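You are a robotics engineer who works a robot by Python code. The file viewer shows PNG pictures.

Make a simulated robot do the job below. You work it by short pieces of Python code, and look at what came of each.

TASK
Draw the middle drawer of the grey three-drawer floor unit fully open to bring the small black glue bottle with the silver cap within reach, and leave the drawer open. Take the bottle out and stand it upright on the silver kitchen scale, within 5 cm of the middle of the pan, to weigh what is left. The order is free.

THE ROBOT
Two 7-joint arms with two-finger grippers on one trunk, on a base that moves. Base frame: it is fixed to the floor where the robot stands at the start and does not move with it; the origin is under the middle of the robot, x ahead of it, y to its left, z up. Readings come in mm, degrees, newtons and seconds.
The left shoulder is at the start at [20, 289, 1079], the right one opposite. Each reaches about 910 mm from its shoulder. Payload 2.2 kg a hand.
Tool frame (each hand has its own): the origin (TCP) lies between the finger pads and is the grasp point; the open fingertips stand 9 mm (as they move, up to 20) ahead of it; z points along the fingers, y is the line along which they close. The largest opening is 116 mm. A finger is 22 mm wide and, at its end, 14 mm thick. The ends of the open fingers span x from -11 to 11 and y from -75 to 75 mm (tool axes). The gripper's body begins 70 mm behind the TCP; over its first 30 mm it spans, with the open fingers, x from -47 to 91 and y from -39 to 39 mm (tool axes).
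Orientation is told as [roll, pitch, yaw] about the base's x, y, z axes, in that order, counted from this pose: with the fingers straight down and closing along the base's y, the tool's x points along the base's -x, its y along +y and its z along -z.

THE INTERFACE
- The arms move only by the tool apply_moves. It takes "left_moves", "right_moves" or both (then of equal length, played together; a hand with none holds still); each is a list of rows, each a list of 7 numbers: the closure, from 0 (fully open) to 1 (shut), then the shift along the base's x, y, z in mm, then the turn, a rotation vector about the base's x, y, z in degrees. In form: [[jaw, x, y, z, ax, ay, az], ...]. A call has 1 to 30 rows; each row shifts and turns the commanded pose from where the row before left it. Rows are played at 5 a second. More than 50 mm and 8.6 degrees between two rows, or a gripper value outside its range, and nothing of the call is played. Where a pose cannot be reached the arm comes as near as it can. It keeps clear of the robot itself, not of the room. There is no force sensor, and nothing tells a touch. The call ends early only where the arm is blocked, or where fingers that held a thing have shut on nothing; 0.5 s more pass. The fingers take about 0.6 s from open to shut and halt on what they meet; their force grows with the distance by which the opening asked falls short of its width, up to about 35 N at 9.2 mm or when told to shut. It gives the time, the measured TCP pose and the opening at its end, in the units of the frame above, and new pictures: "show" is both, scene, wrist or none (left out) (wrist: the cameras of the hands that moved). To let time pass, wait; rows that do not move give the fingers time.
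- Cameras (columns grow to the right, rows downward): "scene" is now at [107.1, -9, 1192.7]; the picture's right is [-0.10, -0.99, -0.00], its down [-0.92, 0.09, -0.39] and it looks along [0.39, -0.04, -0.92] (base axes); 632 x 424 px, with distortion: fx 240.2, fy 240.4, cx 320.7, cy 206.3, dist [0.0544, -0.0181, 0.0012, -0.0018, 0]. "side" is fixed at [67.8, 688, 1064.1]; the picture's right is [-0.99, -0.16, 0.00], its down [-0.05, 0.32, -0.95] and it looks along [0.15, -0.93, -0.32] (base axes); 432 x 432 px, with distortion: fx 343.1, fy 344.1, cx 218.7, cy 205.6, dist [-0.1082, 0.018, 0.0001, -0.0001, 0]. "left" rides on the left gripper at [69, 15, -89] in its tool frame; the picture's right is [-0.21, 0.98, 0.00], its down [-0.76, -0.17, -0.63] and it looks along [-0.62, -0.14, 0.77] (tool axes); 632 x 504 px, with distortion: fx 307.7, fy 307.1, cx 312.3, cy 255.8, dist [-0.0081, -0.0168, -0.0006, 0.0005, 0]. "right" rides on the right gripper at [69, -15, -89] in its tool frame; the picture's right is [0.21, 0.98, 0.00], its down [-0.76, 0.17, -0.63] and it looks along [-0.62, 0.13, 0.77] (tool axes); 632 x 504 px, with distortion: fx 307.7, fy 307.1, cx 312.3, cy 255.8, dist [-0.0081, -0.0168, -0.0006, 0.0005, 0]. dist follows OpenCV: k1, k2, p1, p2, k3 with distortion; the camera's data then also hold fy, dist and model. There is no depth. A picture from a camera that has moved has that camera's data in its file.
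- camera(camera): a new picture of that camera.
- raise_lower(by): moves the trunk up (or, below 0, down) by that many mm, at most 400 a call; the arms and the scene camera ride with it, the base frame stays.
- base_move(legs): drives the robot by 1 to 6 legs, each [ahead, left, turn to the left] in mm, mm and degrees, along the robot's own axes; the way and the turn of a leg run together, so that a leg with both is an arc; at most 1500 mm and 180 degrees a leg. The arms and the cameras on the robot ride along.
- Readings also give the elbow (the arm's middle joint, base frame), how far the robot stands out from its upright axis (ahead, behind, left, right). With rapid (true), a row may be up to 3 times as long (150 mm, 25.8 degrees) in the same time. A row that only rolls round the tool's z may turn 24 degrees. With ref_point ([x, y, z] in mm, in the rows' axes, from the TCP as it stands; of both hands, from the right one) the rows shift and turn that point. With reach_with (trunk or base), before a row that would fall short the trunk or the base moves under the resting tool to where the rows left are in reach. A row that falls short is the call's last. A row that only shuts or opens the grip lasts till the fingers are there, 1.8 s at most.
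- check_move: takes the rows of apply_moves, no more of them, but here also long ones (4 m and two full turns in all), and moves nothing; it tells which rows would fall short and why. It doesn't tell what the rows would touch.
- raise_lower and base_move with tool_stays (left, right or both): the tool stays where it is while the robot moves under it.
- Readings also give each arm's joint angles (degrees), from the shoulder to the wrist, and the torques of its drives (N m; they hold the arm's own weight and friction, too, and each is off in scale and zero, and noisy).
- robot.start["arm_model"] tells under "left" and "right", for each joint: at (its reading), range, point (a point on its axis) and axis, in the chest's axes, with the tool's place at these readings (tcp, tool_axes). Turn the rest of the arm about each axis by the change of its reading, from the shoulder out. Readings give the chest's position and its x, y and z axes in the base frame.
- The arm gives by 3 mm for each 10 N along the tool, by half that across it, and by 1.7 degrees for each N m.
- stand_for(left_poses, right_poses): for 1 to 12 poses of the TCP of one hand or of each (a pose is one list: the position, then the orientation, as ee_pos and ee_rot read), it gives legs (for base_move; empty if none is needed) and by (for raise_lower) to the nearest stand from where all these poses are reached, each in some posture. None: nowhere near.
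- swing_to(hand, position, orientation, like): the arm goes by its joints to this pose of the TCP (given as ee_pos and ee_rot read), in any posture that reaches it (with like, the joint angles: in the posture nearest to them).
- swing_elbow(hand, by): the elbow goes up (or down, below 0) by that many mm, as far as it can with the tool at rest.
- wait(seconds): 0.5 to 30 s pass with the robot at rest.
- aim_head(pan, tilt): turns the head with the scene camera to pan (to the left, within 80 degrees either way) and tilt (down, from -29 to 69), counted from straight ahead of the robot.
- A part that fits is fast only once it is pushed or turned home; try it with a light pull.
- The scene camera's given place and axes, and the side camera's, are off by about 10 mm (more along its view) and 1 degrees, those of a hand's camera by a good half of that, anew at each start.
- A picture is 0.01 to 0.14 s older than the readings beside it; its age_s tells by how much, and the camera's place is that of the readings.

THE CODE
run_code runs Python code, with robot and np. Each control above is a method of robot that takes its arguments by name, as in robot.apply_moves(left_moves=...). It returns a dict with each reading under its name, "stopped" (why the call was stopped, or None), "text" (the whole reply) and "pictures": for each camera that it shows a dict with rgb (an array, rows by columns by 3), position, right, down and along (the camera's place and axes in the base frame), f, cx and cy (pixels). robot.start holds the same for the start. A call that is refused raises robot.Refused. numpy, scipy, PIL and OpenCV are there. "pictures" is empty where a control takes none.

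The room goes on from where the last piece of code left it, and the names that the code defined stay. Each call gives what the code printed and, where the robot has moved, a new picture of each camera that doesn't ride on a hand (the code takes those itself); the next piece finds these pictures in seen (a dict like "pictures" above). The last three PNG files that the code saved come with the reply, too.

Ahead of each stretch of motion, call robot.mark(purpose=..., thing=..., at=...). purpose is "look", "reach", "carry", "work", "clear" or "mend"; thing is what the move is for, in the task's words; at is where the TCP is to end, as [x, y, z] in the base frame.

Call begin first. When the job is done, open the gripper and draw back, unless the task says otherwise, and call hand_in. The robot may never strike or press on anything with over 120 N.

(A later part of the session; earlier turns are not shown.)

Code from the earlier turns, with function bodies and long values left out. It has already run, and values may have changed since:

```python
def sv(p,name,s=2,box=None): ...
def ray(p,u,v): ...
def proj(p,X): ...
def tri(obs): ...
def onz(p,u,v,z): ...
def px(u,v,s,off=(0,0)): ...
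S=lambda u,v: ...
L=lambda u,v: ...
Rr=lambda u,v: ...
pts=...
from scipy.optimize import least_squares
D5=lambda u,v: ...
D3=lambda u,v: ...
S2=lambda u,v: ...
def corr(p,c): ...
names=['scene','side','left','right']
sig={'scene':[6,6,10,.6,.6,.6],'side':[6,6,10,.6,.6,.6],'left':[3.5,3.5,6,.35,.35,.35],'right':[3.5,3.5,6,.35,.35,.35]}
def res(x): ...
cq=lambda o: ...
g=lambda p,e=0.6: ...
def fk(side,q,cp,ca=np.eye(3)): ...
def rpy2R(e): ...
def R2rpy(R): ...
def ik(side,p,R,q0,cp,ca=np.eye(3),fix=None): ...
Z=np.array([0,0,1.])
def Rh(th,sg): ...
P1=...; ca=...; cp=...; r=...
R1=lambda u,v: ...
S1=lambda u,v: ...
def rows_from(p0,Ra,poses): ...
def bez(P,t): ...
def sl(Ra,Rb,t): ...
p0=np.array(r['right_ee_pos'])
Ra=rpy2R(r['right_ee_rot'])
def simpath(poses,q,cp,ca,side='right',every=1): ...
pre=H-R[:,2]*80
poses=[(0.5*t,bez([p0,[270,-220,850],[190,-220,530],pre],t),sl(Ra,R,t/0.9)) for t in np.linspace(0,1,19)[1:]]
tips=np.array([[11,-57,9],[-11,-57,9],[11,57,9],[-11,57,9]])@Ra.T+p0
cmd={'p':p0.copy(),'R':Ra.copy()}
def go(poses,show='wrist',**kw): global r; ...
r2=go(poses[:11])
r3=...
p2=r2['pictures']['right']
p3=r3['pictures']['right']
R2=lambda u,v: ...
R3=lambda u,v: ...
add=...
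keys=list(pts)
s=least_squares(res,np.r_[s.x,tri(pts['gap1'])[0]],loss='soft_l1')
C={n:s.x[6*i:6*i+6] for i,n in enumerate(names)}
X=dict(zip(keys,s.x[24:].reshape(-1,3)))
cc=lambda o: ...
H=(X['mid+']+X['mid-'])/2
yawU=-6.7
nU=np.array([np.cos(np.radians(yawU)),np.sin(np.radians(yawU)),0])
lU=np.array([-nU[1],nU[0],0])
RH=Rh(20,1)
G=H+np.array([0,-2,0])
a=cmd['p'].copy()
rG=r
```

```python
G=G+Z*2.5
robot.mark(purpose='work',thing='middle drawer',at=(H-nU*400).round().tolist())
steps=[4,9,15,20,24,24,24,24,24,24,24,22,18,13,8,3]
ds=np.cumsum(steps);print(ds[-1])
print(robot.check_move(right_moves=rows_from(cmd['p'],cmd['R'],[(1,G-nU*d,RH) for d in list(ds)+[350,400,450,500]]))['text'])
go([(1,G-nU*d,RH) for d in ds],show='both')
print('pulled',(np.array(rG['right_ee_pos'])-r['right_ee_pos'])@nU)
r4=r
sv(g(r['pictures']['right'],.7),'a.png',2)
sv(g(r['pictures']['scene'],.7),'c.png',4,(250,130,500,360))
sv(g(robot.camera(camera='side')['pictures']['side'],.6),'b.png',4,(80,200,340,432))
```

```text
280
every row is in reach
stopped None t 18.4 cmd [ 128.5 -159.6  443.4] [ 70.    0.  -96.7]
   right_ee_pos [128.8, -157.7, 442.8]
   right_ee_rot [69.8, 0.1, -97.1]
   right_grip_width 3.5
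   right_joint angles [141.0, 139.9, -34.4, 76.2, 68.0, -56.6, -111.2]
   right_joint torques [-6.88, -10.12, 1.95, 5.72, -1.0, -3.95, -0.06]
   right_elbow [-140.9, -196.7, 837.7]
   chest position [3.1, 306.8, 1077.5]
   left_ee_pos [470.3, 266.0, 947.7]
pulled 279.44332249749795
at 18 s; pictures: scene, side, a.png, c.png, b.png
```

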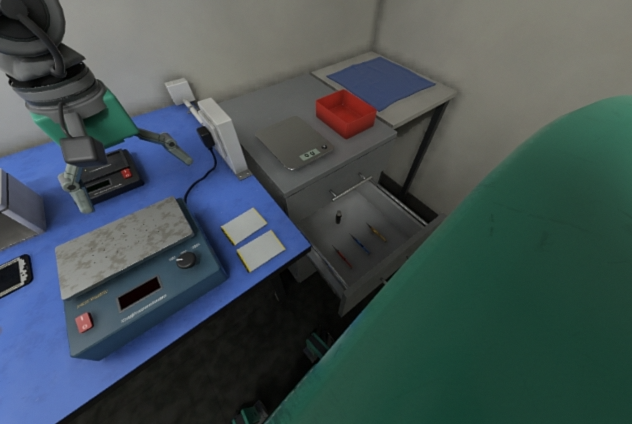

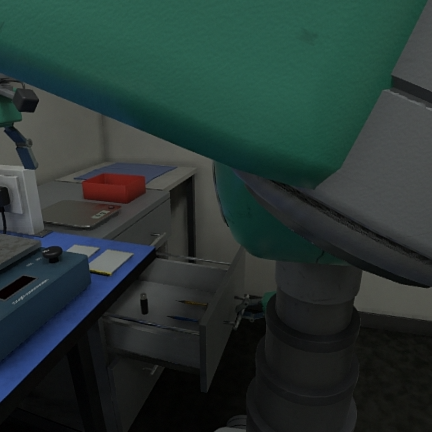

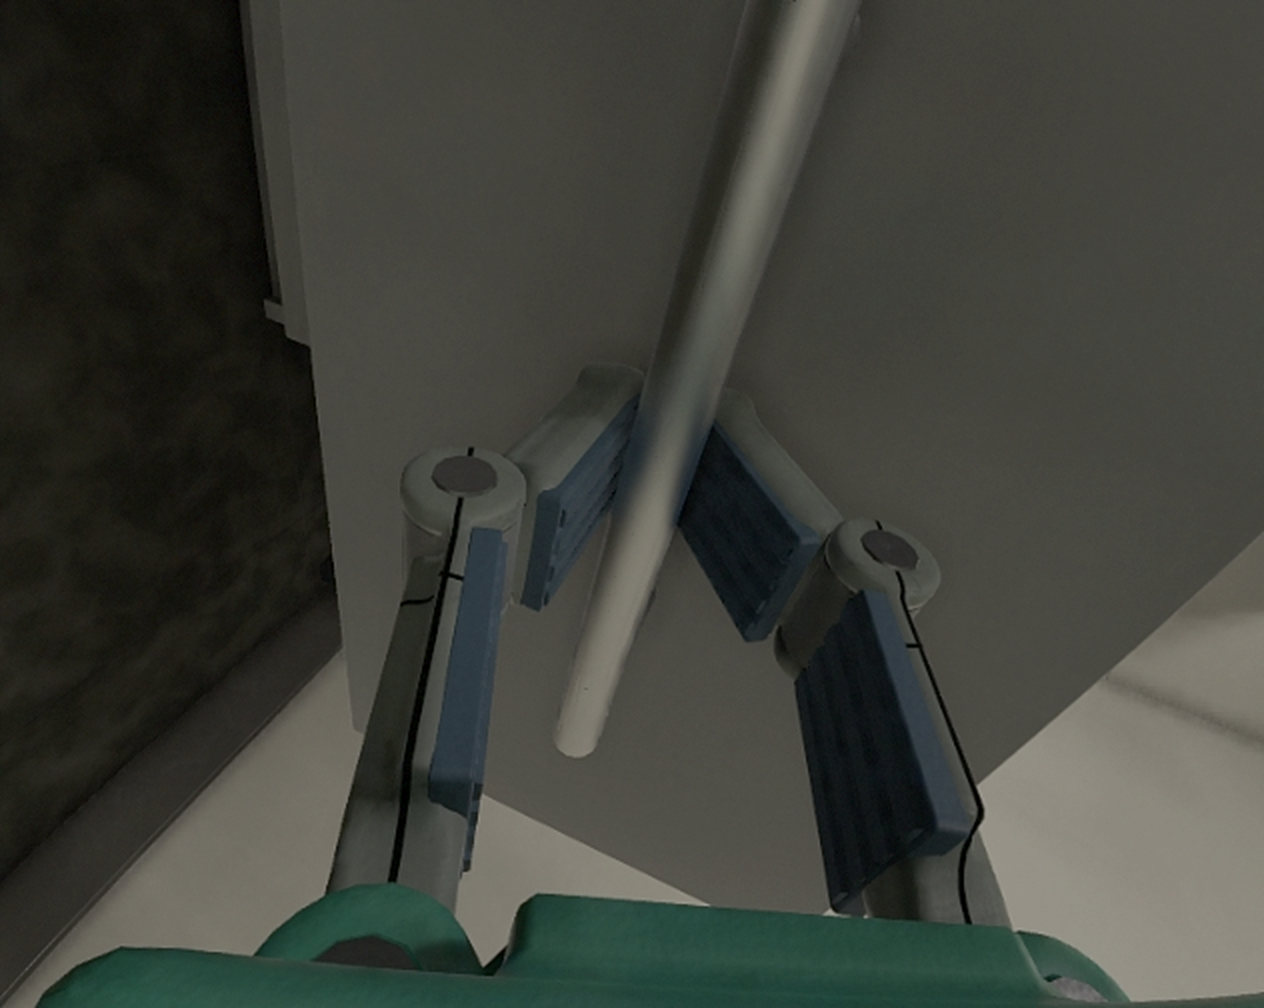

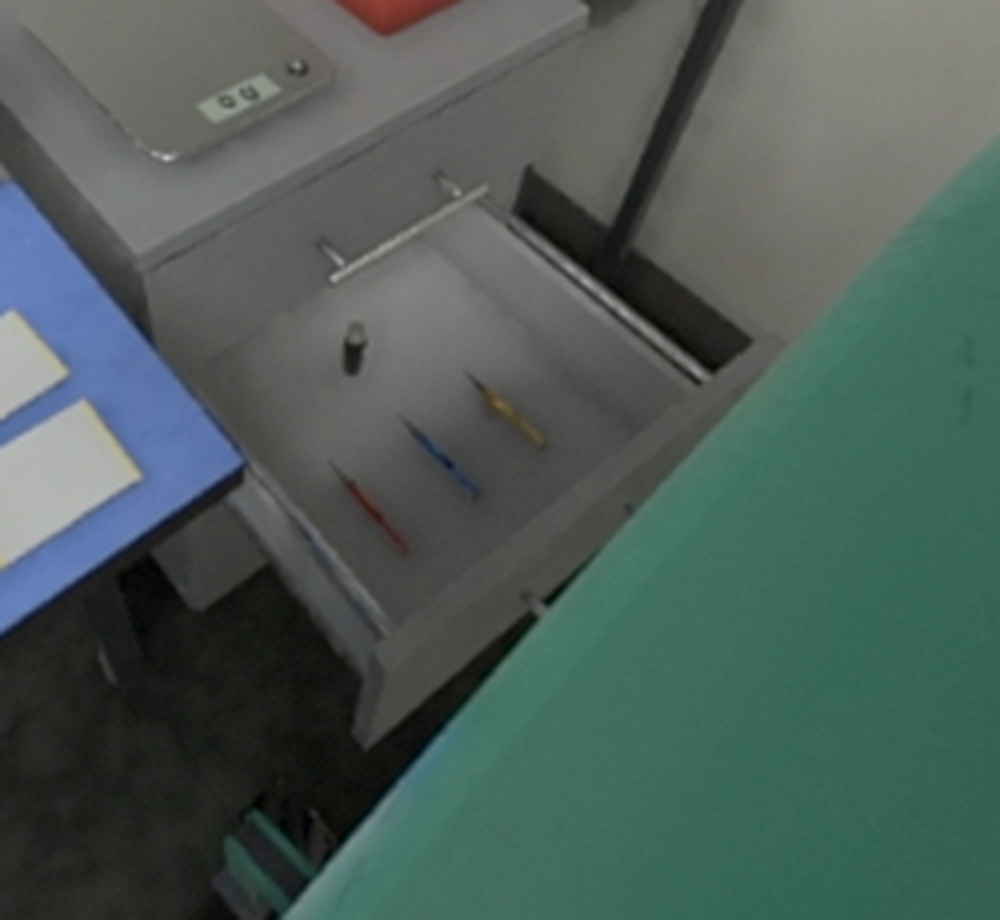

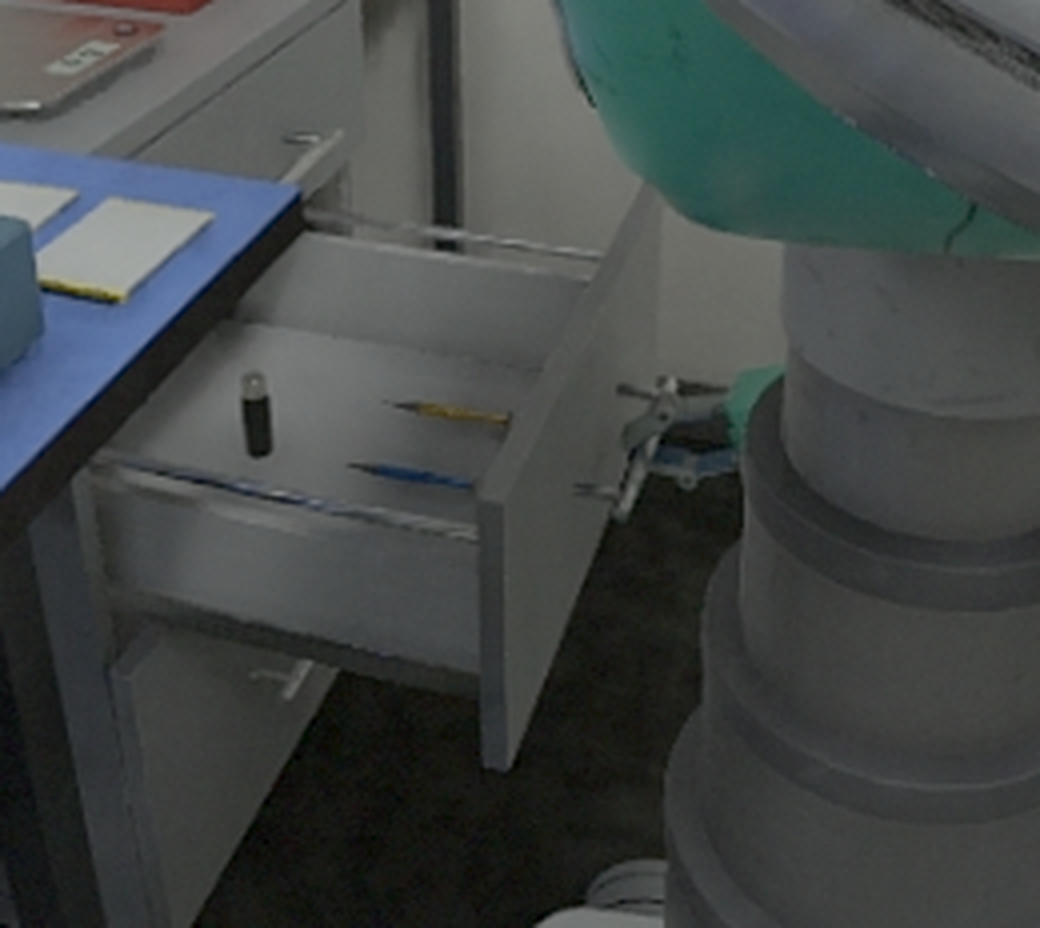

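```python
def jac(r,side='right'):
    q=np.array(r[side+'_joint angles']);cp=np.array(r['chest position']);ca=np.array(r['chest axes'])
    a,b,P=fk(side,q,cp,ca);J=[];Gv=[]
    for i in range(7):
        dq=np.zeros(7);dq[i]=.01
        a2,b2,P2=fk(side,q+dq,cp,ca);J.append((a2-a)/np.radians(.01)/1000)
        Gv.append(np.array([P2[3][2]-P[3][2],P2[5][2]-P[5][2],a2[2]-a[2]])/np.radians(.01)/1000*9.81)
    return np.array(J),np.array(Gv)
free=[robot.start,r2,r3]
A=np.vstack([jac(x)[1] for x in free]);b=np.concatenate([x['right_joint torques'] for x in free])
mass=np.linalg.lstsq(A,b,rcond=None)[0];print(mass,(A@mass-b).round(1))
def force(r):
    J,Gv=jac(r);t=np.array(r['right_joint torques'])-Gv@mass;w=np.array([1,1,1.5,1.5,5,5,5])
    F=np.linalg.lstsq(J*w[:,None],t*w,rcond=None)[0]
    return np.array([F@nU,F@lU,F[2]]).round(1)
for x in free+[rG,r4]: print(force(x))
print(fk('right',r4['right_joint angles'],np.array(r4['chest position']),np.array(r4['chest axes']))[0],fk('right',rG['right_joint angles'],np.array(rG['chest position']),np.array(rG['chest axes']))[0])
print(r4['text'])
```

```text
[3.05173742 2.19658729 0.36547666] [-0.2 -0.1  1.4 -0.3 -0.2 -0.1 -0.  -0.4 -0.4  0.7  0.  -0.1  0.3  0.
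 -0.2  0.4  0.7 -0.5 -0.2  0.2  0. ]
[-0.  -0.5 -0.3]
[-1.7 -1.4  2.3]
[-1.4 -0.3  1.4]
[-2.5 -0.2  0.6]
[-5.2 -0.7 19.4]
[ 128.3890436  -155.96057057  443.53843049] [ 405.1876341  -189.95387039  445.89289103]
time_s: 18.4
left_ee_pos: [470.3, 266.0, 947.7]
left_ee_rot: [0.3, 0.1, -0.1]
left_grip_width: 114.3
left_joint angles: [111.9, 2.6, 75.0, 83.8, 113.6, 79.3, -103.9]
left_joint torques: [21.45, 2.35, 8.21, -2.65, 0.09, -0.03, 0.02]
left_elbow: [361.4, 585.7, 1208.1]
right_ee_pos: [128.8, -157.7, 442.8]
right_ee_rot: [69.8, 0.1, -97.1]
right_grip_width: 3.5
right_joint angles: [141.0, 139.9, -34.4, 76.2, 68.0, -56.6, -111.2]
right_joint torques: [-6.88, -10.12, 1.95, 5.72, -1.0, -3.95, -0.06]
right_elbow: [-140.9, -196.7, 837.7]
right joints allow a turn about the tool's z of: [280.0, -60.0]
trunk travel left (down, up): [-223.0, 267.0]
robot x, y, heading: [-2.1, 312.3, 0.1]
stands out: [519.0, 301.0, 349.0, 594.0]
chest position: [3.1, 306.8, 1077.5]
chest axes: [[1.0, -0.0018, -0.0026], [0.0018, 1.0, 0.0049], [0.0026, -0.0049, 1.0]]
head pan, tilt: [-44.9, 51.9]
at 18 s; pictures: none, as the robot has not moved
```

```python
G=G-Z*3
d=280
while d<500:
    ps=[(1,G-nU*(d+10),RH),(1,G-nU*(d+20),RH)]
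    r=robot.apply_moves(right_moves=rows_from(cmd['p'],cmd['R'],ps));cmd['p']=ps[-1][1];d+=20
    got=(np.array(rG['right_ee_pos'])-r['right_ee_pos'])@nU;F=force(r)
    print(d,round(got,1),F,r['right_grip_width'],r['right_ee_pos'],r['robot x, y, heading'],r['stopped'])
    if r['stopped'] or d-got>3.5 or F[0]<-18 or np.abs(F).max()>35 or abs(r['right_grip_width']-3.5)>1.5: break
r5=r
P5={c:robot.camera(camera=c)['pictures'][c] for c in ['scene','right','side']}
sv(g(P5['right'],.7),'a.png',2)
sv(g(P5['scene'],.7),'c.png',4,(250,130,500,360))
sv(g(P5['side'],.6),'b.png',4,(80,200,340,432))
```

```text
300 298.7 [-3.3 -0.6  7. ] 3.5 [109.8, -154.3, 442.0] [-2.1, 312.4, 0.1] None
320 319.2 [-3.6 -1.9  4.5] 3.5 [89.4, -152.0, 440.9] [-2.0, 312.3, 0.1] None
340 338.3 [-3.9 -0.9  4.7] 3.5 [70.5, -149.5, 441.9] [-2.0, 312.3, 0.1] None
360 359.1 [-4.1 -1.2  5. ] 3.5 [49.7, -148.6, 441.8] [-2.0, 312.3, 0.1] None
380 378.4 [-4.  -1.1  4.6] 3.5 [30.6, -145.2, 442.6] [-2.1, 312.3, 0.1] None
400 400.2 [-3.4 -1.2  4.2] 3.5 [8.8, -143.9, 442.4] [-2.0, 312.3, 0.1] None
420 420.2 [-3.3 -1.5  4.1] 3.5 [-10.9, -140.2, 442.1] [-2.1, 312.3, 0.1] None
440 423.6 [-26.9  -3.7   4.5] 3.5 [-14.3, -140.3, 442.0] [-1.7, 312.3, 0.1] None
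at 25 s; pictures: scene, side, a.png, c.png, b.png
```

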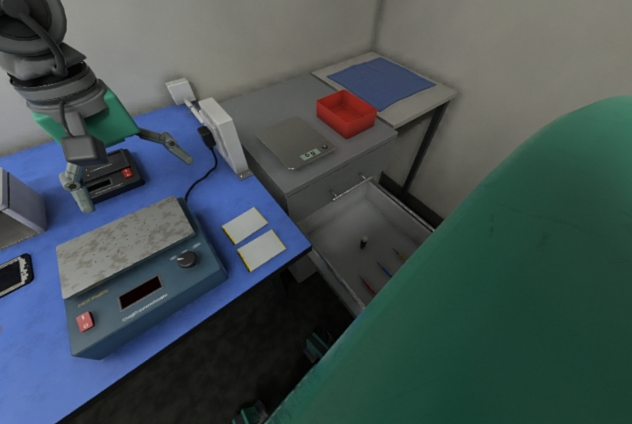

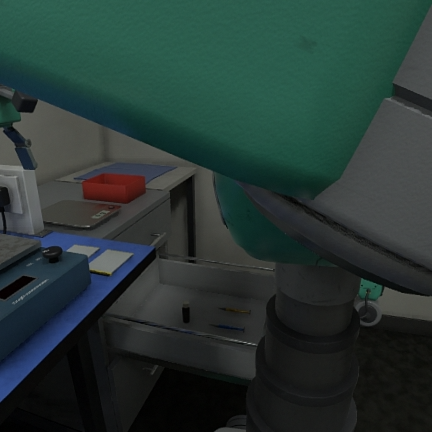

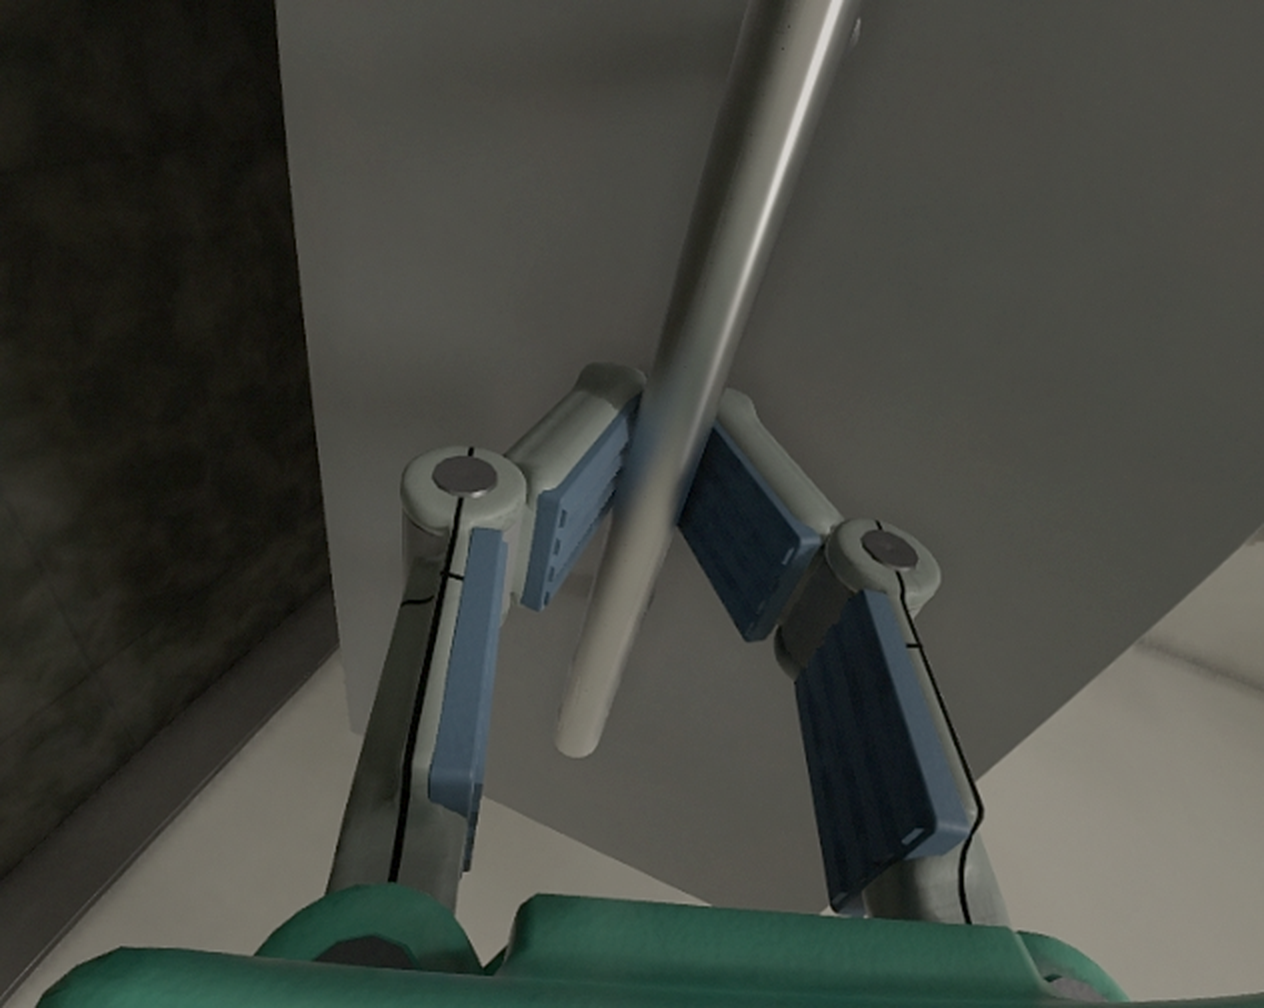

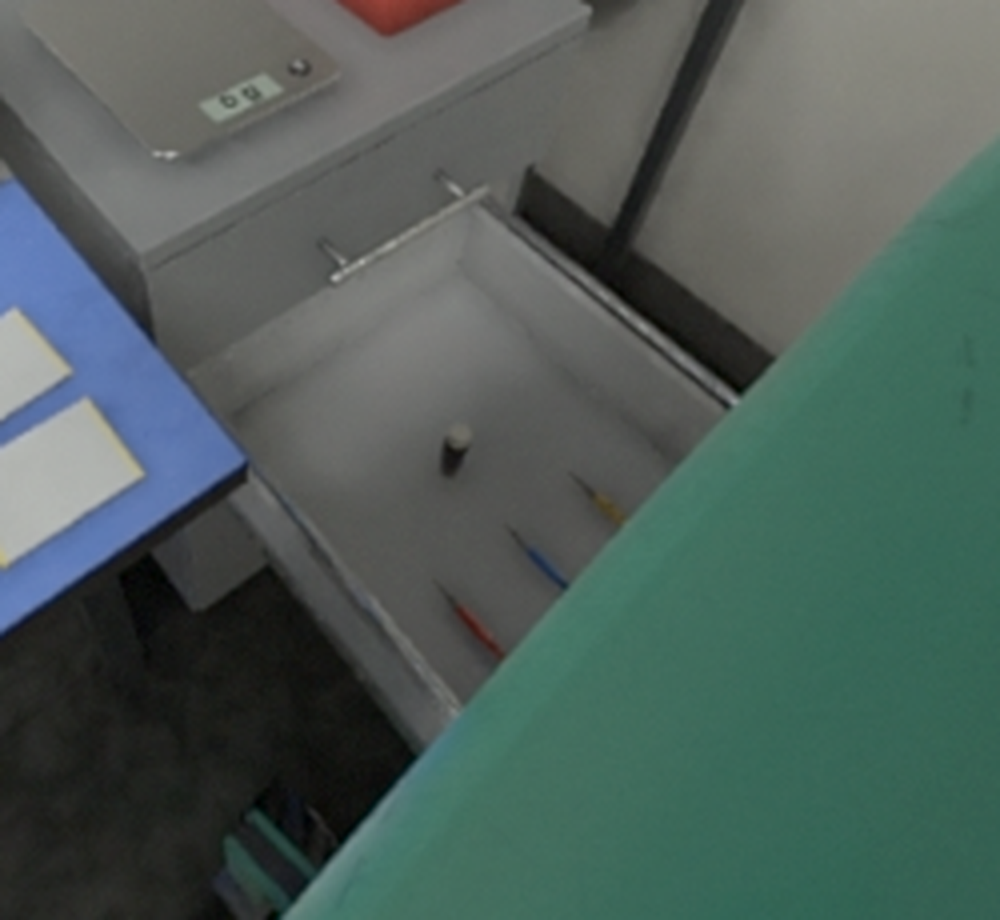

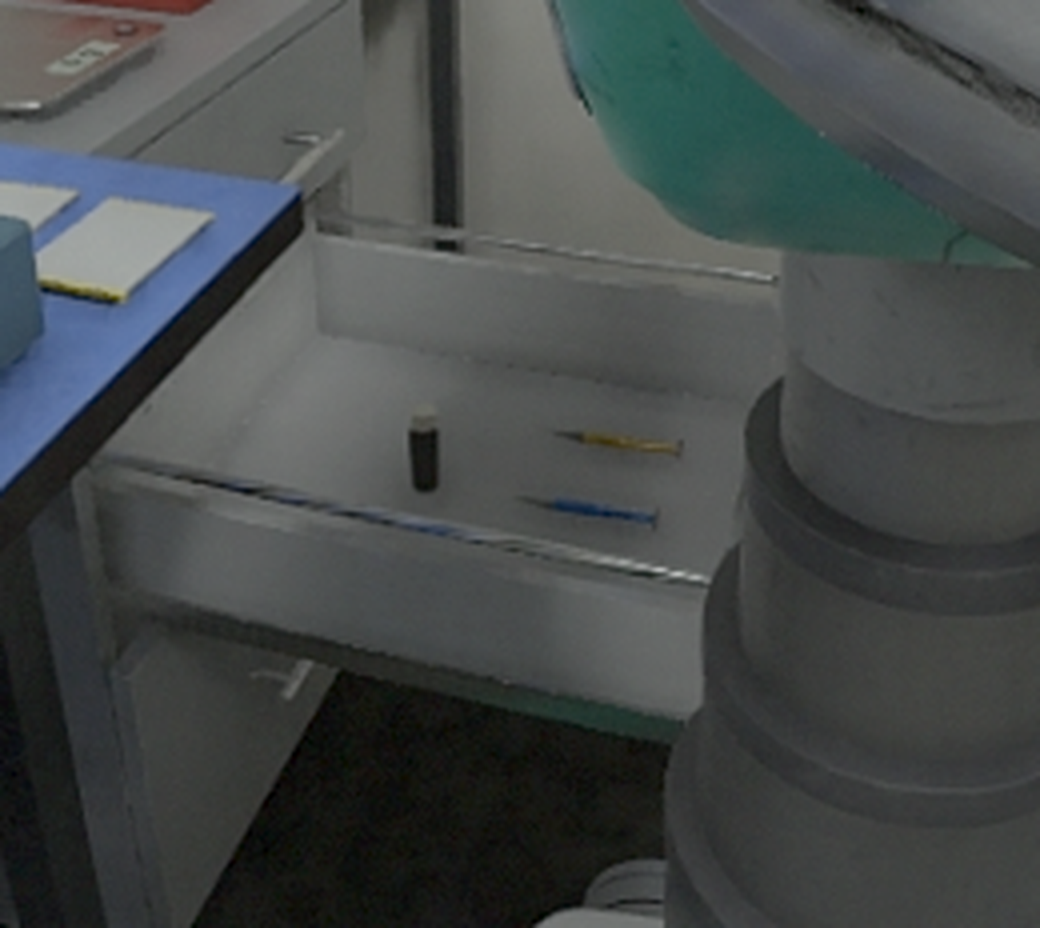

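```python
for k in P5: P5[k]['name']=k
S5=lambda u,v:cc((P5['scene'],*px(u,v,4,(250,130))));D4=lambda u,v:cc((P5['side'],*px(u,v,4,(80,200))))
print('cap top',tri([S5(460,434),D4(425,411)]),'base',tri([S5(451,466),D4(426,484)]))
print('back floor corner',tri([S5(458,260),D4(320,331)]),'top-',tri([S5(487,189),D4(341,133)]),X['top-'])
print('behind unit front by',(tri([S5(458,260),D4(320,331)])[0]-X['gap1'])@nU)
sh=dict(cc(D3(0,0))[0]);sh['position']=sh['position']+np.array([0,310,0])
print('hub',tri([(sh,*px(757,993,3)),D4(640,862)]),'plate corner',tri([(sh,*px(715,999,3)),D4(575,909)]))
q1=cc(R1(0,0))[0]
cs=np.array([onz(q1,*px(u,v,2),736) for u,v in [(505,352),(775,428),(648,650),(440,600)]]);print(cs,cs.mean(0))
sv(g(P5['scene'],.7),'a.png',16,(340,220,390,270))
sv(g(P5['side'],.6),'b.png',16,(160,290,210,340))
```

```text
cap top (array([ 307.6, -174.6,  437.4]), [0.4, 0.4]) base (array([ 310.6, -181.2,  363.3]), [0.0, 0.0])
back floor corner (array([ 473.9, -394.3,  358.1]), [3.8, 3.8]) top- (array([ 396.9, -274.7,  620.4]), [0.2, 0.2]) [ 398.44418246 -274.09556635  621.26734805]
behind unit front by 53.43710879204544
hub (array([103.5, 119.3, 345.1]), [2.5, 2.5]) plate corner (array([136.5, 188.1, 387.9]), [2.1, 2.1])
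[[ 491.7 -195.   736. ]
 [ 505.9  -28.4  736. ]
 [ 730.   -53.4  736. ]
 [ 705.4 -224.1  736. ]] [ 608.25  -125.225  736.   ]
at 25 s; pictures: a.png, b.png
```

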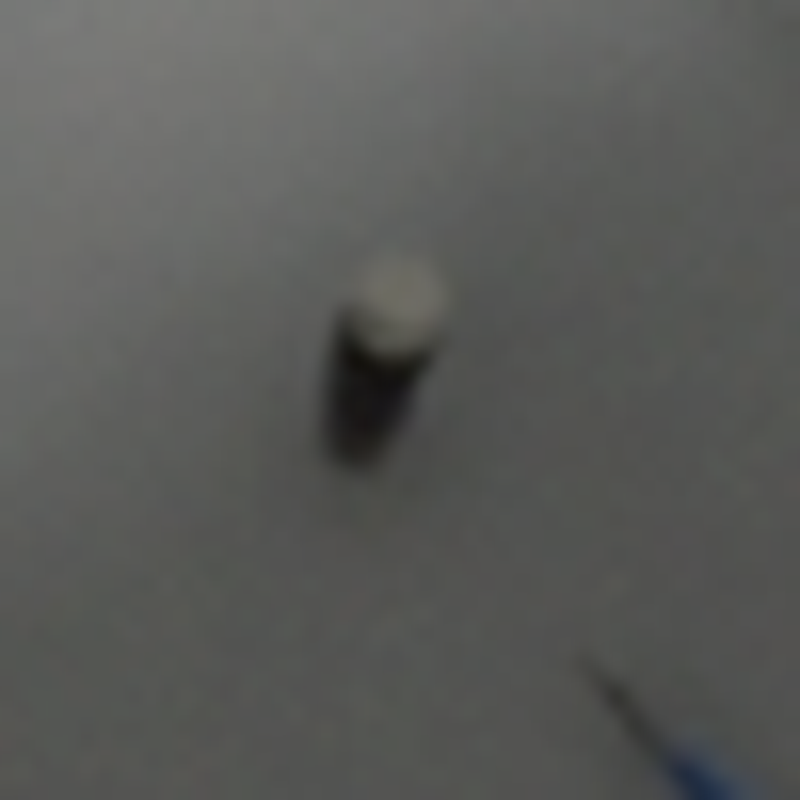

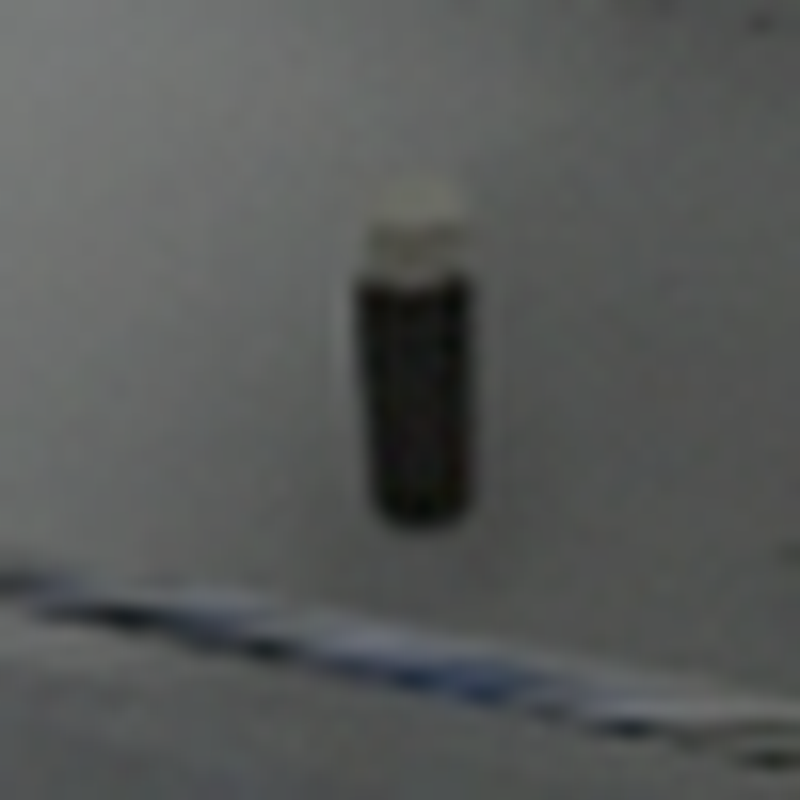

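```python
from scipy.interpolate import CubicSpline
B=np.array([309,-177,361.]);SC=np.array([608,-125,736.])
RT=Rh(90,1)
def spl(W,n,ease=True):
    W=np.array(W,float);s_=np.r_[0,np.cumsum(np.linalg.norm(np.diff(W[:,:3],axis=0),axis=1))]
    t=np.linspace(0,1,n+1)[1:]
    if ease: t=0.45*t+0.55*(t*t*(3-2*t))
    return CubicSpline(s_/s_[-1],W,bc_type='natural')(t)
E=G-nU*427
W=[[*E,20],[*(E-nU*35+Z*18),20],[*(E-nU*50+Z*85),32],[*(E-nU*10+Z*175),55],[*(E+nU*100+Z*195),75],[*(E+nU*240+Z*150),88],[B[0],B[1]-2,505,90]]
pw=spl(W,20)
posesB=[(0.62 if i<3 else 0.5,w[:3],Rh(np.clip(w[3],20,90),1)) for i,w in enumerate(pw)]
for j,p,R in posesB:
    f=np.array([[0,sy*y,z] for sy in(1,-1) for y,z in[(20,20),(42,20),(55,-25),(39,-70),(45,-150)]])@R.T+p
    a=(f-E)@nU;dd=np.hypot(np.maximum(0,np.maximum(39-a,a-59)),np.maximum(0,f[:,2]-550))
    print(p.round(),dd.min().round(),np.hypot(a-3,f[:,2]-441).min().round())
gz=408
carry=spl([[B[0],B[1],gz],[B[0],B[1],520],[B[0]+5,B[1]+2,700],[B[0]+70,B[1]+12,820],[SC[0]-100,SC[1]-15,850],[SC[0],SC[1],815]],20)
allp=[(1,E,RH)]+posesB[1::2]+[(.5,np.array([B[0],B[1],gz]),RT)]+[(1,w,RT) for w in carry[1::2]]+[(1,np.array([SC[0],SC[1],780]),RT),(.5,np.array([SC[0],SC[1],900]),RT)]
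print(robot.check_move(right_moves=rows_from(cmd['p'],cmd['R'],allp))['text'])
simpath(allp,np.array(r['right_joint angles']),cp,ca)
print(np.abs(np.array(rows_from(E,RH,posesB))).max(0))
```

```text
[ -33. -141.  446.] 21.0 19.0
[ -50. -139.  456.] 38.0 26.0
[ -62. -137.  474.] 50.0 38.0
[ -68. -137.  502.] 53.0 56.0
[ -66. -137.  535.] 49.0 76.0
[ -58. -138.  569.] 52.0 101.0
[ -42. -140.  600.] 59.0 126.0
[ -17. -142.  622.] 63.0 145.0
[  17. -146.  634.] 59.0 157.0
[  56. -151.  637.] 54.0 168.0
[  96. -156.  634.] 58.0 180.0
[ 134. -160.  627.] 75.0 195.0
[ 168. -164.  617.] 98.0 209.0
[ 199. -168.  604.] 122.0 224.0
[ 226. -171.  587.] 144.0 236.0
[ 249. -173.  568.] 160.0 248.0
[ 269. -175.  550.] 175.0 259.0
[ 285. -177.  532.] 190.0 269.0
[ 299. -178.  517.] 204.0 279.0
[ 309. -179.  505.] 214.0 285.0
every row is in reach
0 [ -17. -142.  440.] wr [-211. -120.  511.] el [-174. -177.  842.] [ 137.  143.  -46.   63.   65.  -75. -104.] 0
1 [ -50. -139.  456.] wr [-243. -116.  527.] el [-188. -177.  854.] [ 133.  143.  -46.   64.   65.  -79. -104.] 0
2 [ -68. -137.  502.] wr [-251. -115.  596.] el [-195. -221.  912.] [ 123.  134.  -45.   82.   71.  -74. -113.] 0
3 [ -58. -138.  569.] wr [-212. -120.  708.] el [-144. -292.  990.] [ 112.  117.  -44.  109.   90.  -68. -127.] 0
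4 [ -17. -142.  622.] wr [-127. -130.  798.] el [ -22. -338. 1042.] [ 109.   94.  -45.  130.  114.  -68. -135.] 0
5 [  56. -151.  637.] wr [ -10. -143.  834.] el [ 101. -333. 1090.] [ 115.   74.  -38.  140.  141.  -58. -134.] 0
6 [ 134. -160.  627.] wr [ 102. -157.  833.] el [ 199. -292. 1126.] [ 113.   58.  -24.  137.  163.  -41. -131.] 0
7 [ 199. -168.  604.] wr [ 187. -167.  811.] el [ 289. -219. 1128.] [ 107.   40.  -17.  127.  164.  -28. -111.] 0
8 [ 249. -173.  568.] wr [ 246. -173.  776.] el [ 314. -191. 1106.] [ 101.   35.  -11.  116.  164.  -18. -104.] 0
9 [ 285. -177.  532.] wr [ 284. -177.  740.] el [ 323. -180. 1075.] [  95.   33.   -6.  105.  164.  -12. -101.] 0
10 [ 309. -179.  505.] wr [ 309. -179.  713.] el [ 325. -175. 1050.] [  90.   33.   -2.   98.  164.   -8. -100.] 0
11 [ 309. -177.  408.] wr [ 309. -177.  616.] el [ 305. -166.  953.] [  72.   32.    9.   78.  163.   -4. -100.] 0
12 [ 310. -177.  449.] wr [ 310. -177.  656.] el [ 317. -170.  993.] [  80.   32.    4.   87.  164.   -6. -100.] 0
13 [ 309. -177.  507.] wr [ 309. -177.  714.] el [ 326. -173. 1051.] [  91.   32.   -2.   98.  164.   -8. -100.] 0
14 [ 307. -177.  578.] wr [ 307. -177.  786.] el [ 325. -173. 1123.] [ 104.   32.  -10.  109.  164.   -8. -100.] 0
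15 [ 308. -176.  658.] wr [ 308. -176.  866.] el [ 306. -166. 1203.] [ 119.   30.  -17.  119.  163.   -4. -101.] 0
16 [ 326. -173.  743.] wr [ 326. -173.  951.] el [ 271. -147. 1283.] [ 134.   26.  -21.  124.  164.    5. -100.] 0
17 [ 372. -166.  814.] wr [ 372. -166. 1022.] el [ 240. -125. 1330.] [144.  22. -19. 120. 164.  19. -97.] 0
18 [ 444. -152.  849.] wr [ 444. -152. 1056.] el [ 249. -112. 1329.] [142.  21. -13. 109. 164.  31. -92.] 0
19 [ 516. -139.  849.] wr [ 516. -139. 1056.] el [ 283. -106. 1298.] [135.  20.  -5.  94. 164.  39. -89.] 0
20 [ 571. -130.  831.] wr [ 571. -130. 1039.] el [ 315. -100. 1256.] [126.  20.  -0.  81. 164.  45. -88.] 0
21 [ 608. -125.  815.] wr [ 608. -125. 1023.] el [ 336.  -94. 1219.] [119.  19.   3.  70. 164.  49. -88.] 0
22 [ 608. -125.  780.] wr [ 608. -125.  988.] el [ 345.  -94. 1197.] [115.  19.   4.  69. 164.  47. -88.] 0
23 [ 608. -125.  900.] wr [ 608. -125. 1108.] el [ 312.  -93. 1266.] [128.  19.   3.  71. 164.  57. -88.] 0
[6.20000000e-01 3.98782468e+01 4.73847675e+00 3.42271491e+01
 9.44861883e-01 8.04322586e+00 3.98827129e-16]
at 25 s; pictures: scene, side
```

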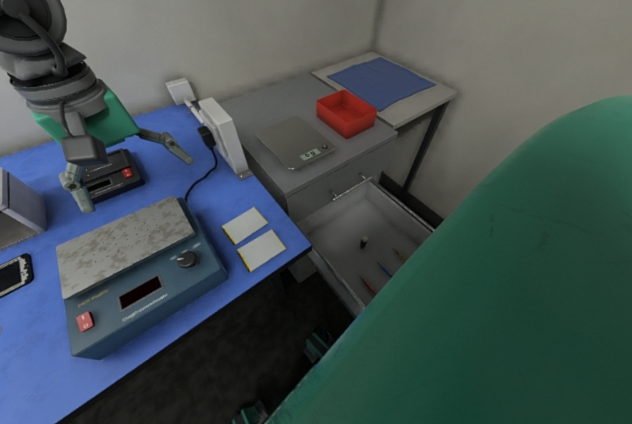

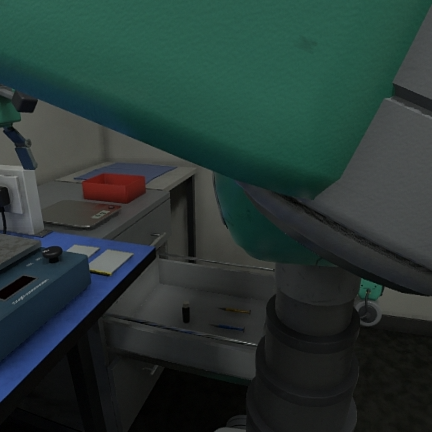

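```python
bow=[-55*np.sin(np.pi*np.clip((i-1)/16,0,1))**2 for i in range(20)]
posesB2=[(0.66 if i<3 else .5,p+lU*b,R) for i,((j,p,R),b) in enumerate(zip(posesB,bow))]
allp=[(1,E,RH)]+posesB2[1::2]+allp[11:]
t=robot.check_move(right_moves=rows_from(cmd['p'],cmd['R'],allp))['text'];print(t)
if t.startswith('every'):
    robot.mark(purpose='clear',thing='middle drawer handle',at=E.round().tolist())
    go([(1,E,RH),(.66,E,RH)])
    sv(g(r['pictures']['right'],.7),'a.png',1)
    if not r['stopped'] and r['right_grip_width']>28:
        robot.mark(purpose='reach',thing='small black glue bottle',at=posesB2[-1][1].round().tolist())
        r6=go(posesB2,show='both')
        sv(g(r['pictures']['right'],.7),'b.png',2)
        sv(g(robot.camera(camera='side')['pictures']['side'],.6),'c.png',4,(80,200,340,432))
```

```text
every row is in reach
stopped None t 26.0 cmd [ -17.5 -142.4  440.4] [ 70.    0.  -96.7]
   right_ee_pos [-18.7, -140.9, 443.5]
   right_ee_rot [70.1, 0.0, -96.9]
   right_grip_width 37.7
   right_joint angles [135.8, 143.1, -45.3, 64.6, 65.2, -75.5, -105.0]
   right_joint torques [-10.56, -7.48, -1.91, 1.78, -0.05, -0.96, -0.01]
   right_elbow [-175.8, -177.9, 844.8]
   chest position [2.5, 309.1, 1077.9]
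   left_ee_pos [472.3, 265.3, 947.7]
stopped None t 30.5 cmd [ 309. -179.  505.] [  0.    0.  -96.7]
   right_ee_pos [309.7, -176.0, 506.6]
   right_ee_rot [0.0, 0.0, -97.1]
   right_grip_width 56.4
   right_joint angles [90.7, 27.0, -7.3, 99.1, 141.2, -11.2, -71.9]
   right_joint torques [18.23, -0.61, -2.6, 0.9, 0.36, 0.0, -0.1]
   right_elbow [342.7, -143.4, 1053.0]
   chest position [3.9, 309.6, 1079.2]
   left_ee_pos [472.6, 265.2, 947.7]
at 30 s; pictures: scene, side, a.png, b.png, c.png
```

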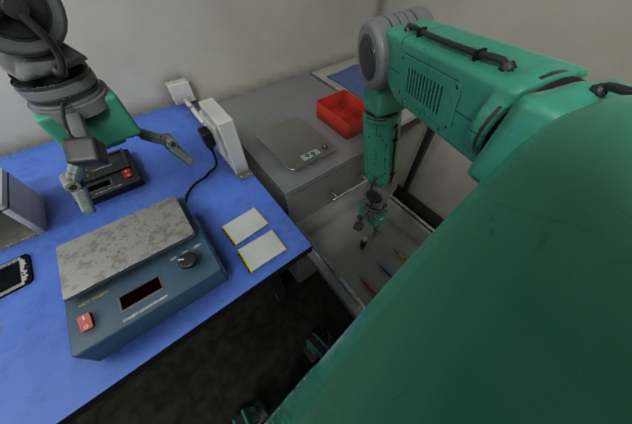

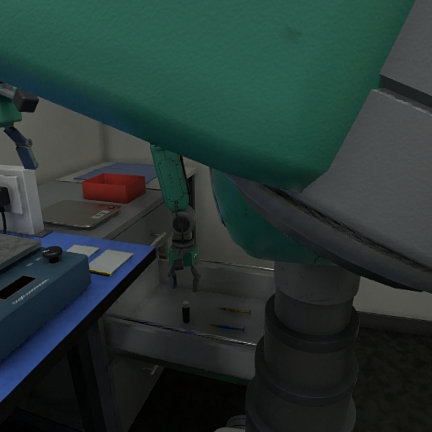

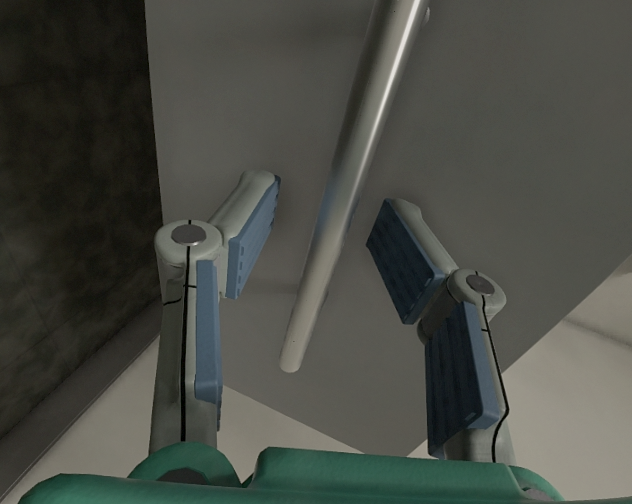

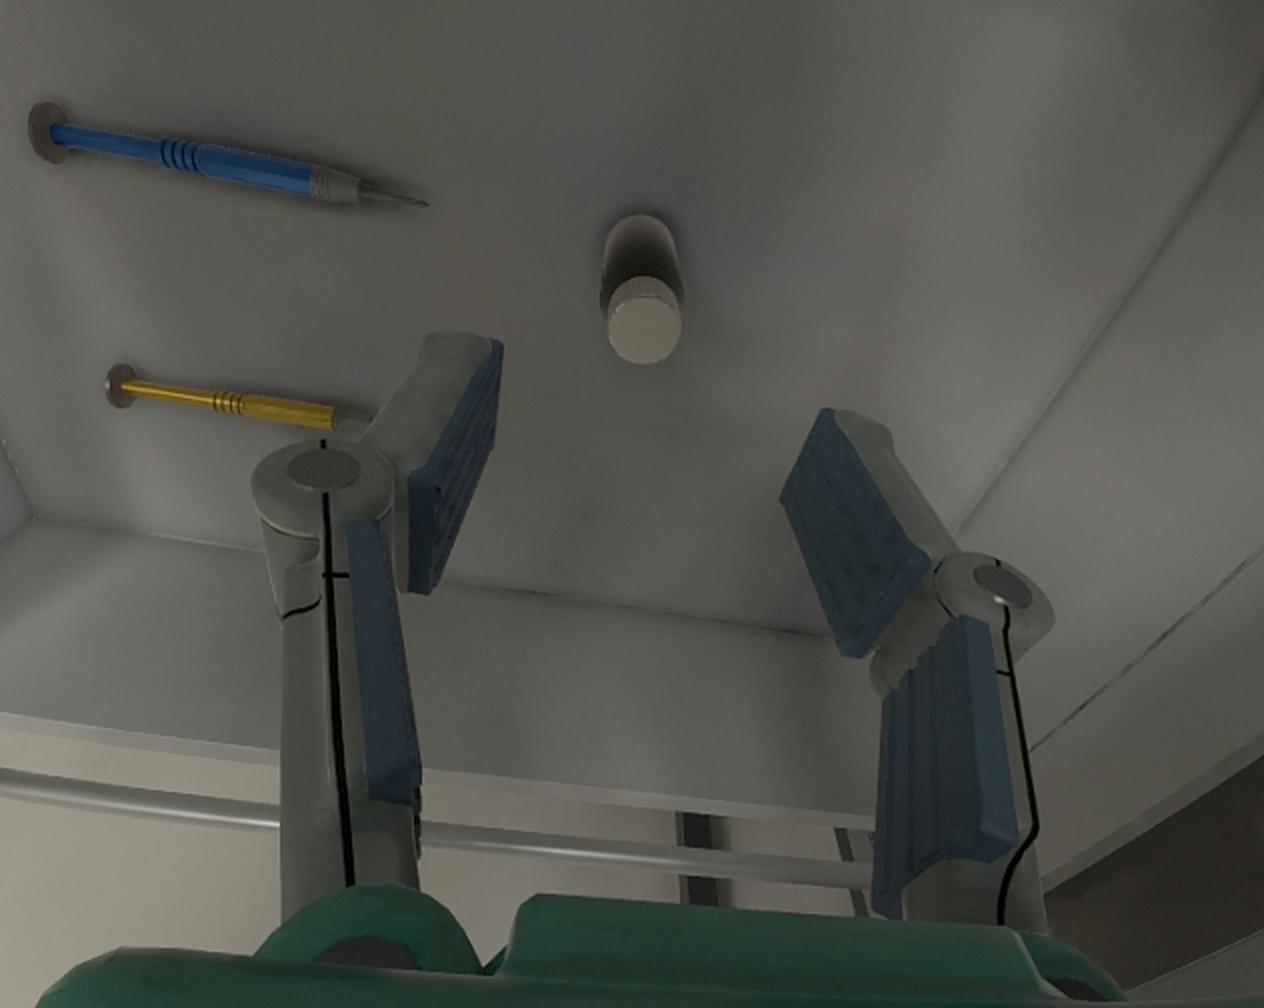

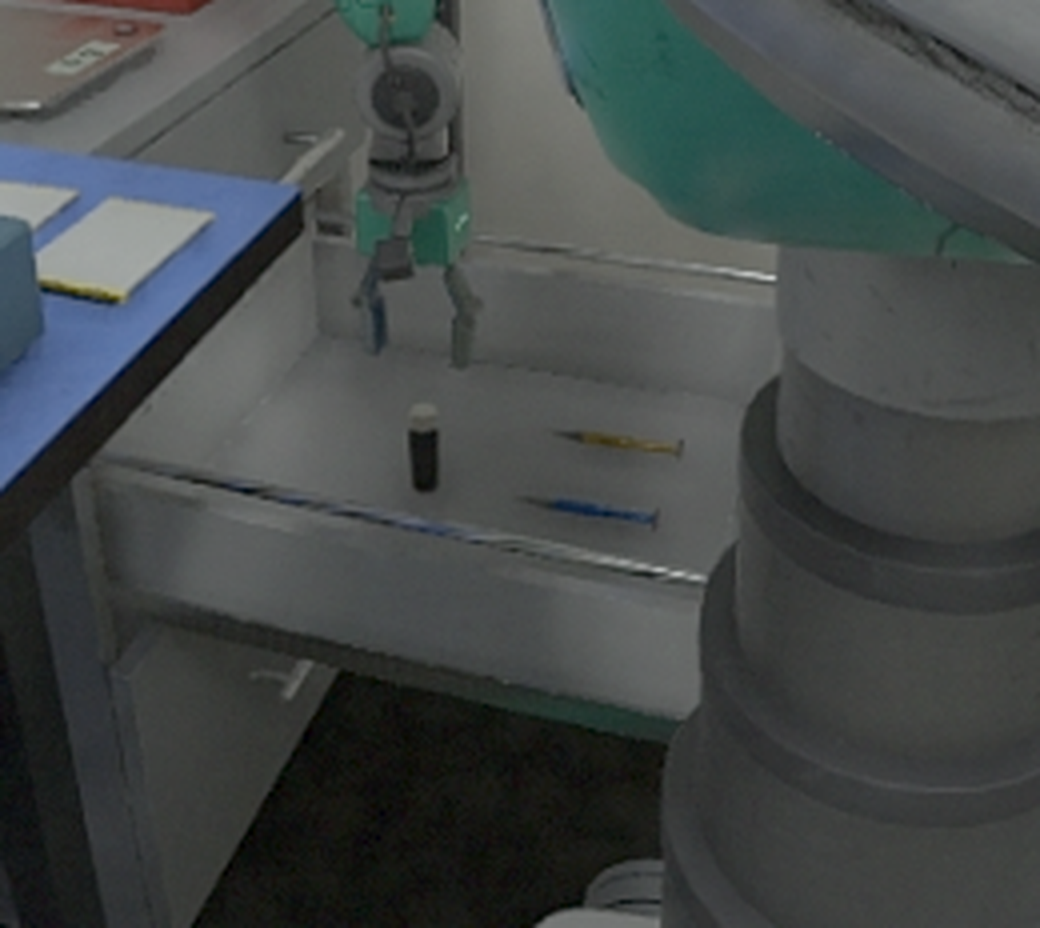

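```python
p6=r6['pictures']['right'];p6['name']='right'
R6=lambda u,v:cc((p6,*px(u,v,2)))
ct=tri([R6(645,330),D4(424,411)]);cb=tri([R6(640,248),D4(426,483)]);print(ct,cb)
print('blue cap',tri([R6(48,132),D4(657,519)]),'yellow cap',tri([R6(120,386),D4(681,448)]),'blue tip',tri([R6(429,205),D4(516,498)]))
print('cap dia',np.linalg.norm(onz(*R6(609,330),ct[0][2])-onz(*R6(681,330),ct[0][2])),'body dia',np.linalg.norm(onz(*R6(601,298),ct[0][2]-16)-onz(*R6(684,298),ct[0][2]-16)))
print('finger mid from side',tri([R6((497+494+823+780)/4,(341+443+409+499)/4),D4(419,358)]))
sv(g(p6,.6),'a.png',8,(270,90,370,200))
```

```text
(array([ 309.2, -179. ,  434.1]), [0.1, 0.1]) (array([ 309.1, -177. ,  367.7]), [0.3, 0.3])
blue cap (array([ 124. , -155.6,  375.3]), [0.3, 0.3]) yellow cap (array([ 113.5, -244. ,  376.4]), [0.5, 0.5]) blue tip (array([ 236.7, -170.9,  367.2]), [1.1, 1.1])
cap dia 18.786431273661307 body dia 23.11471392857805
finger mid from side (array([ 309.8, -177.5,  483.2]), [1.4, 1.4])
at 30 s; pictures: a.png
```

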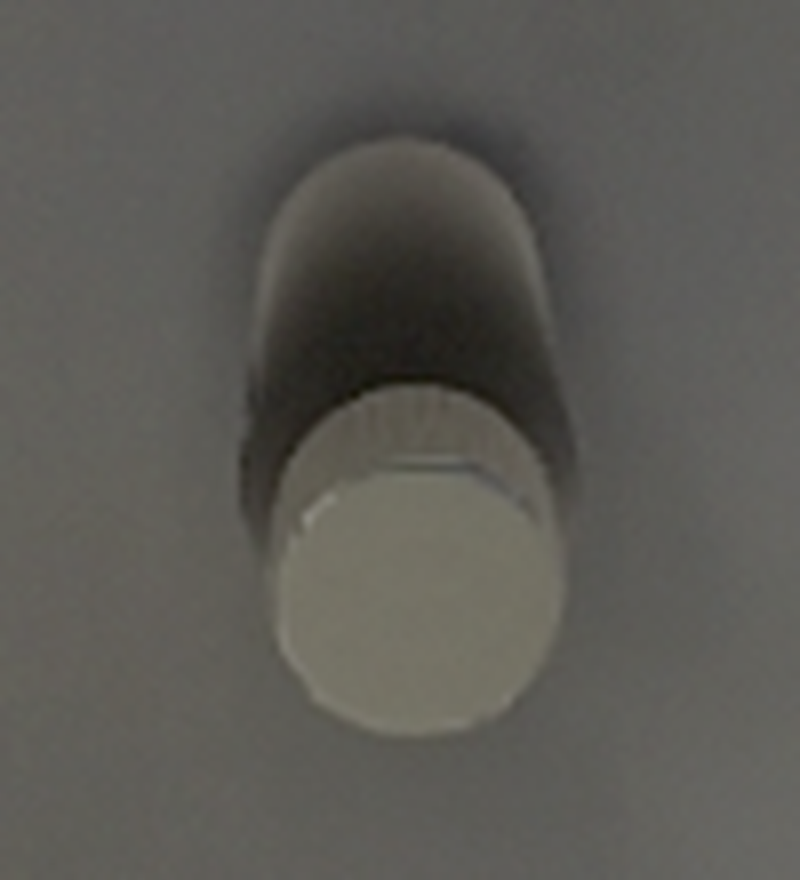

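```python
GB=np.array([308.6,-179.5,408.5])
robot.mark(purpose='reach',thing='small black glue bottle',at=[309,-178,410])
a=cmd['p'].copy()
r7=go([(j,a+(GB-a)*t,RT) for j,t in [(.54,.15),(.58,.42),(.62,.7),(.62,.9),(.62,1)]]+[(.84,GB,RT)])
print(force(r))
sv(g(r['pictures']['right'],.7),'b.png',2)
sv(g(robot.camera(camera='side')['pictures']['side'],.6),'c.png',8,(130,230,250,350))
```

```text
stopped None t 32.8 cmd [ 308.6 -179.5  408.5] [  0.    0.  -96.7]
   right_ee_pos [308.4, -178.4, 409.8]
   right_ee_rot [-0.1, -0.1, -97.0]
   right_grip_width 22.6
   right_joint angles [73.3, 28.3, 2.9, 80.1, 136.4, -7.0, -67.8]
   right_joint torques [16.59, 3.22, -1.85, -0.19, 0.21, 0.15, -0.03]
   right_elbow [317.0, -148.8, 960.5]
   chest position [3.8, 309.7, 1079.2]
   left_ee_pos [472.6, 265.4, 947.7]
[-0.2 -1.4  2.1]
at 33 s; pictures: scene, side, b.png, c.png
```

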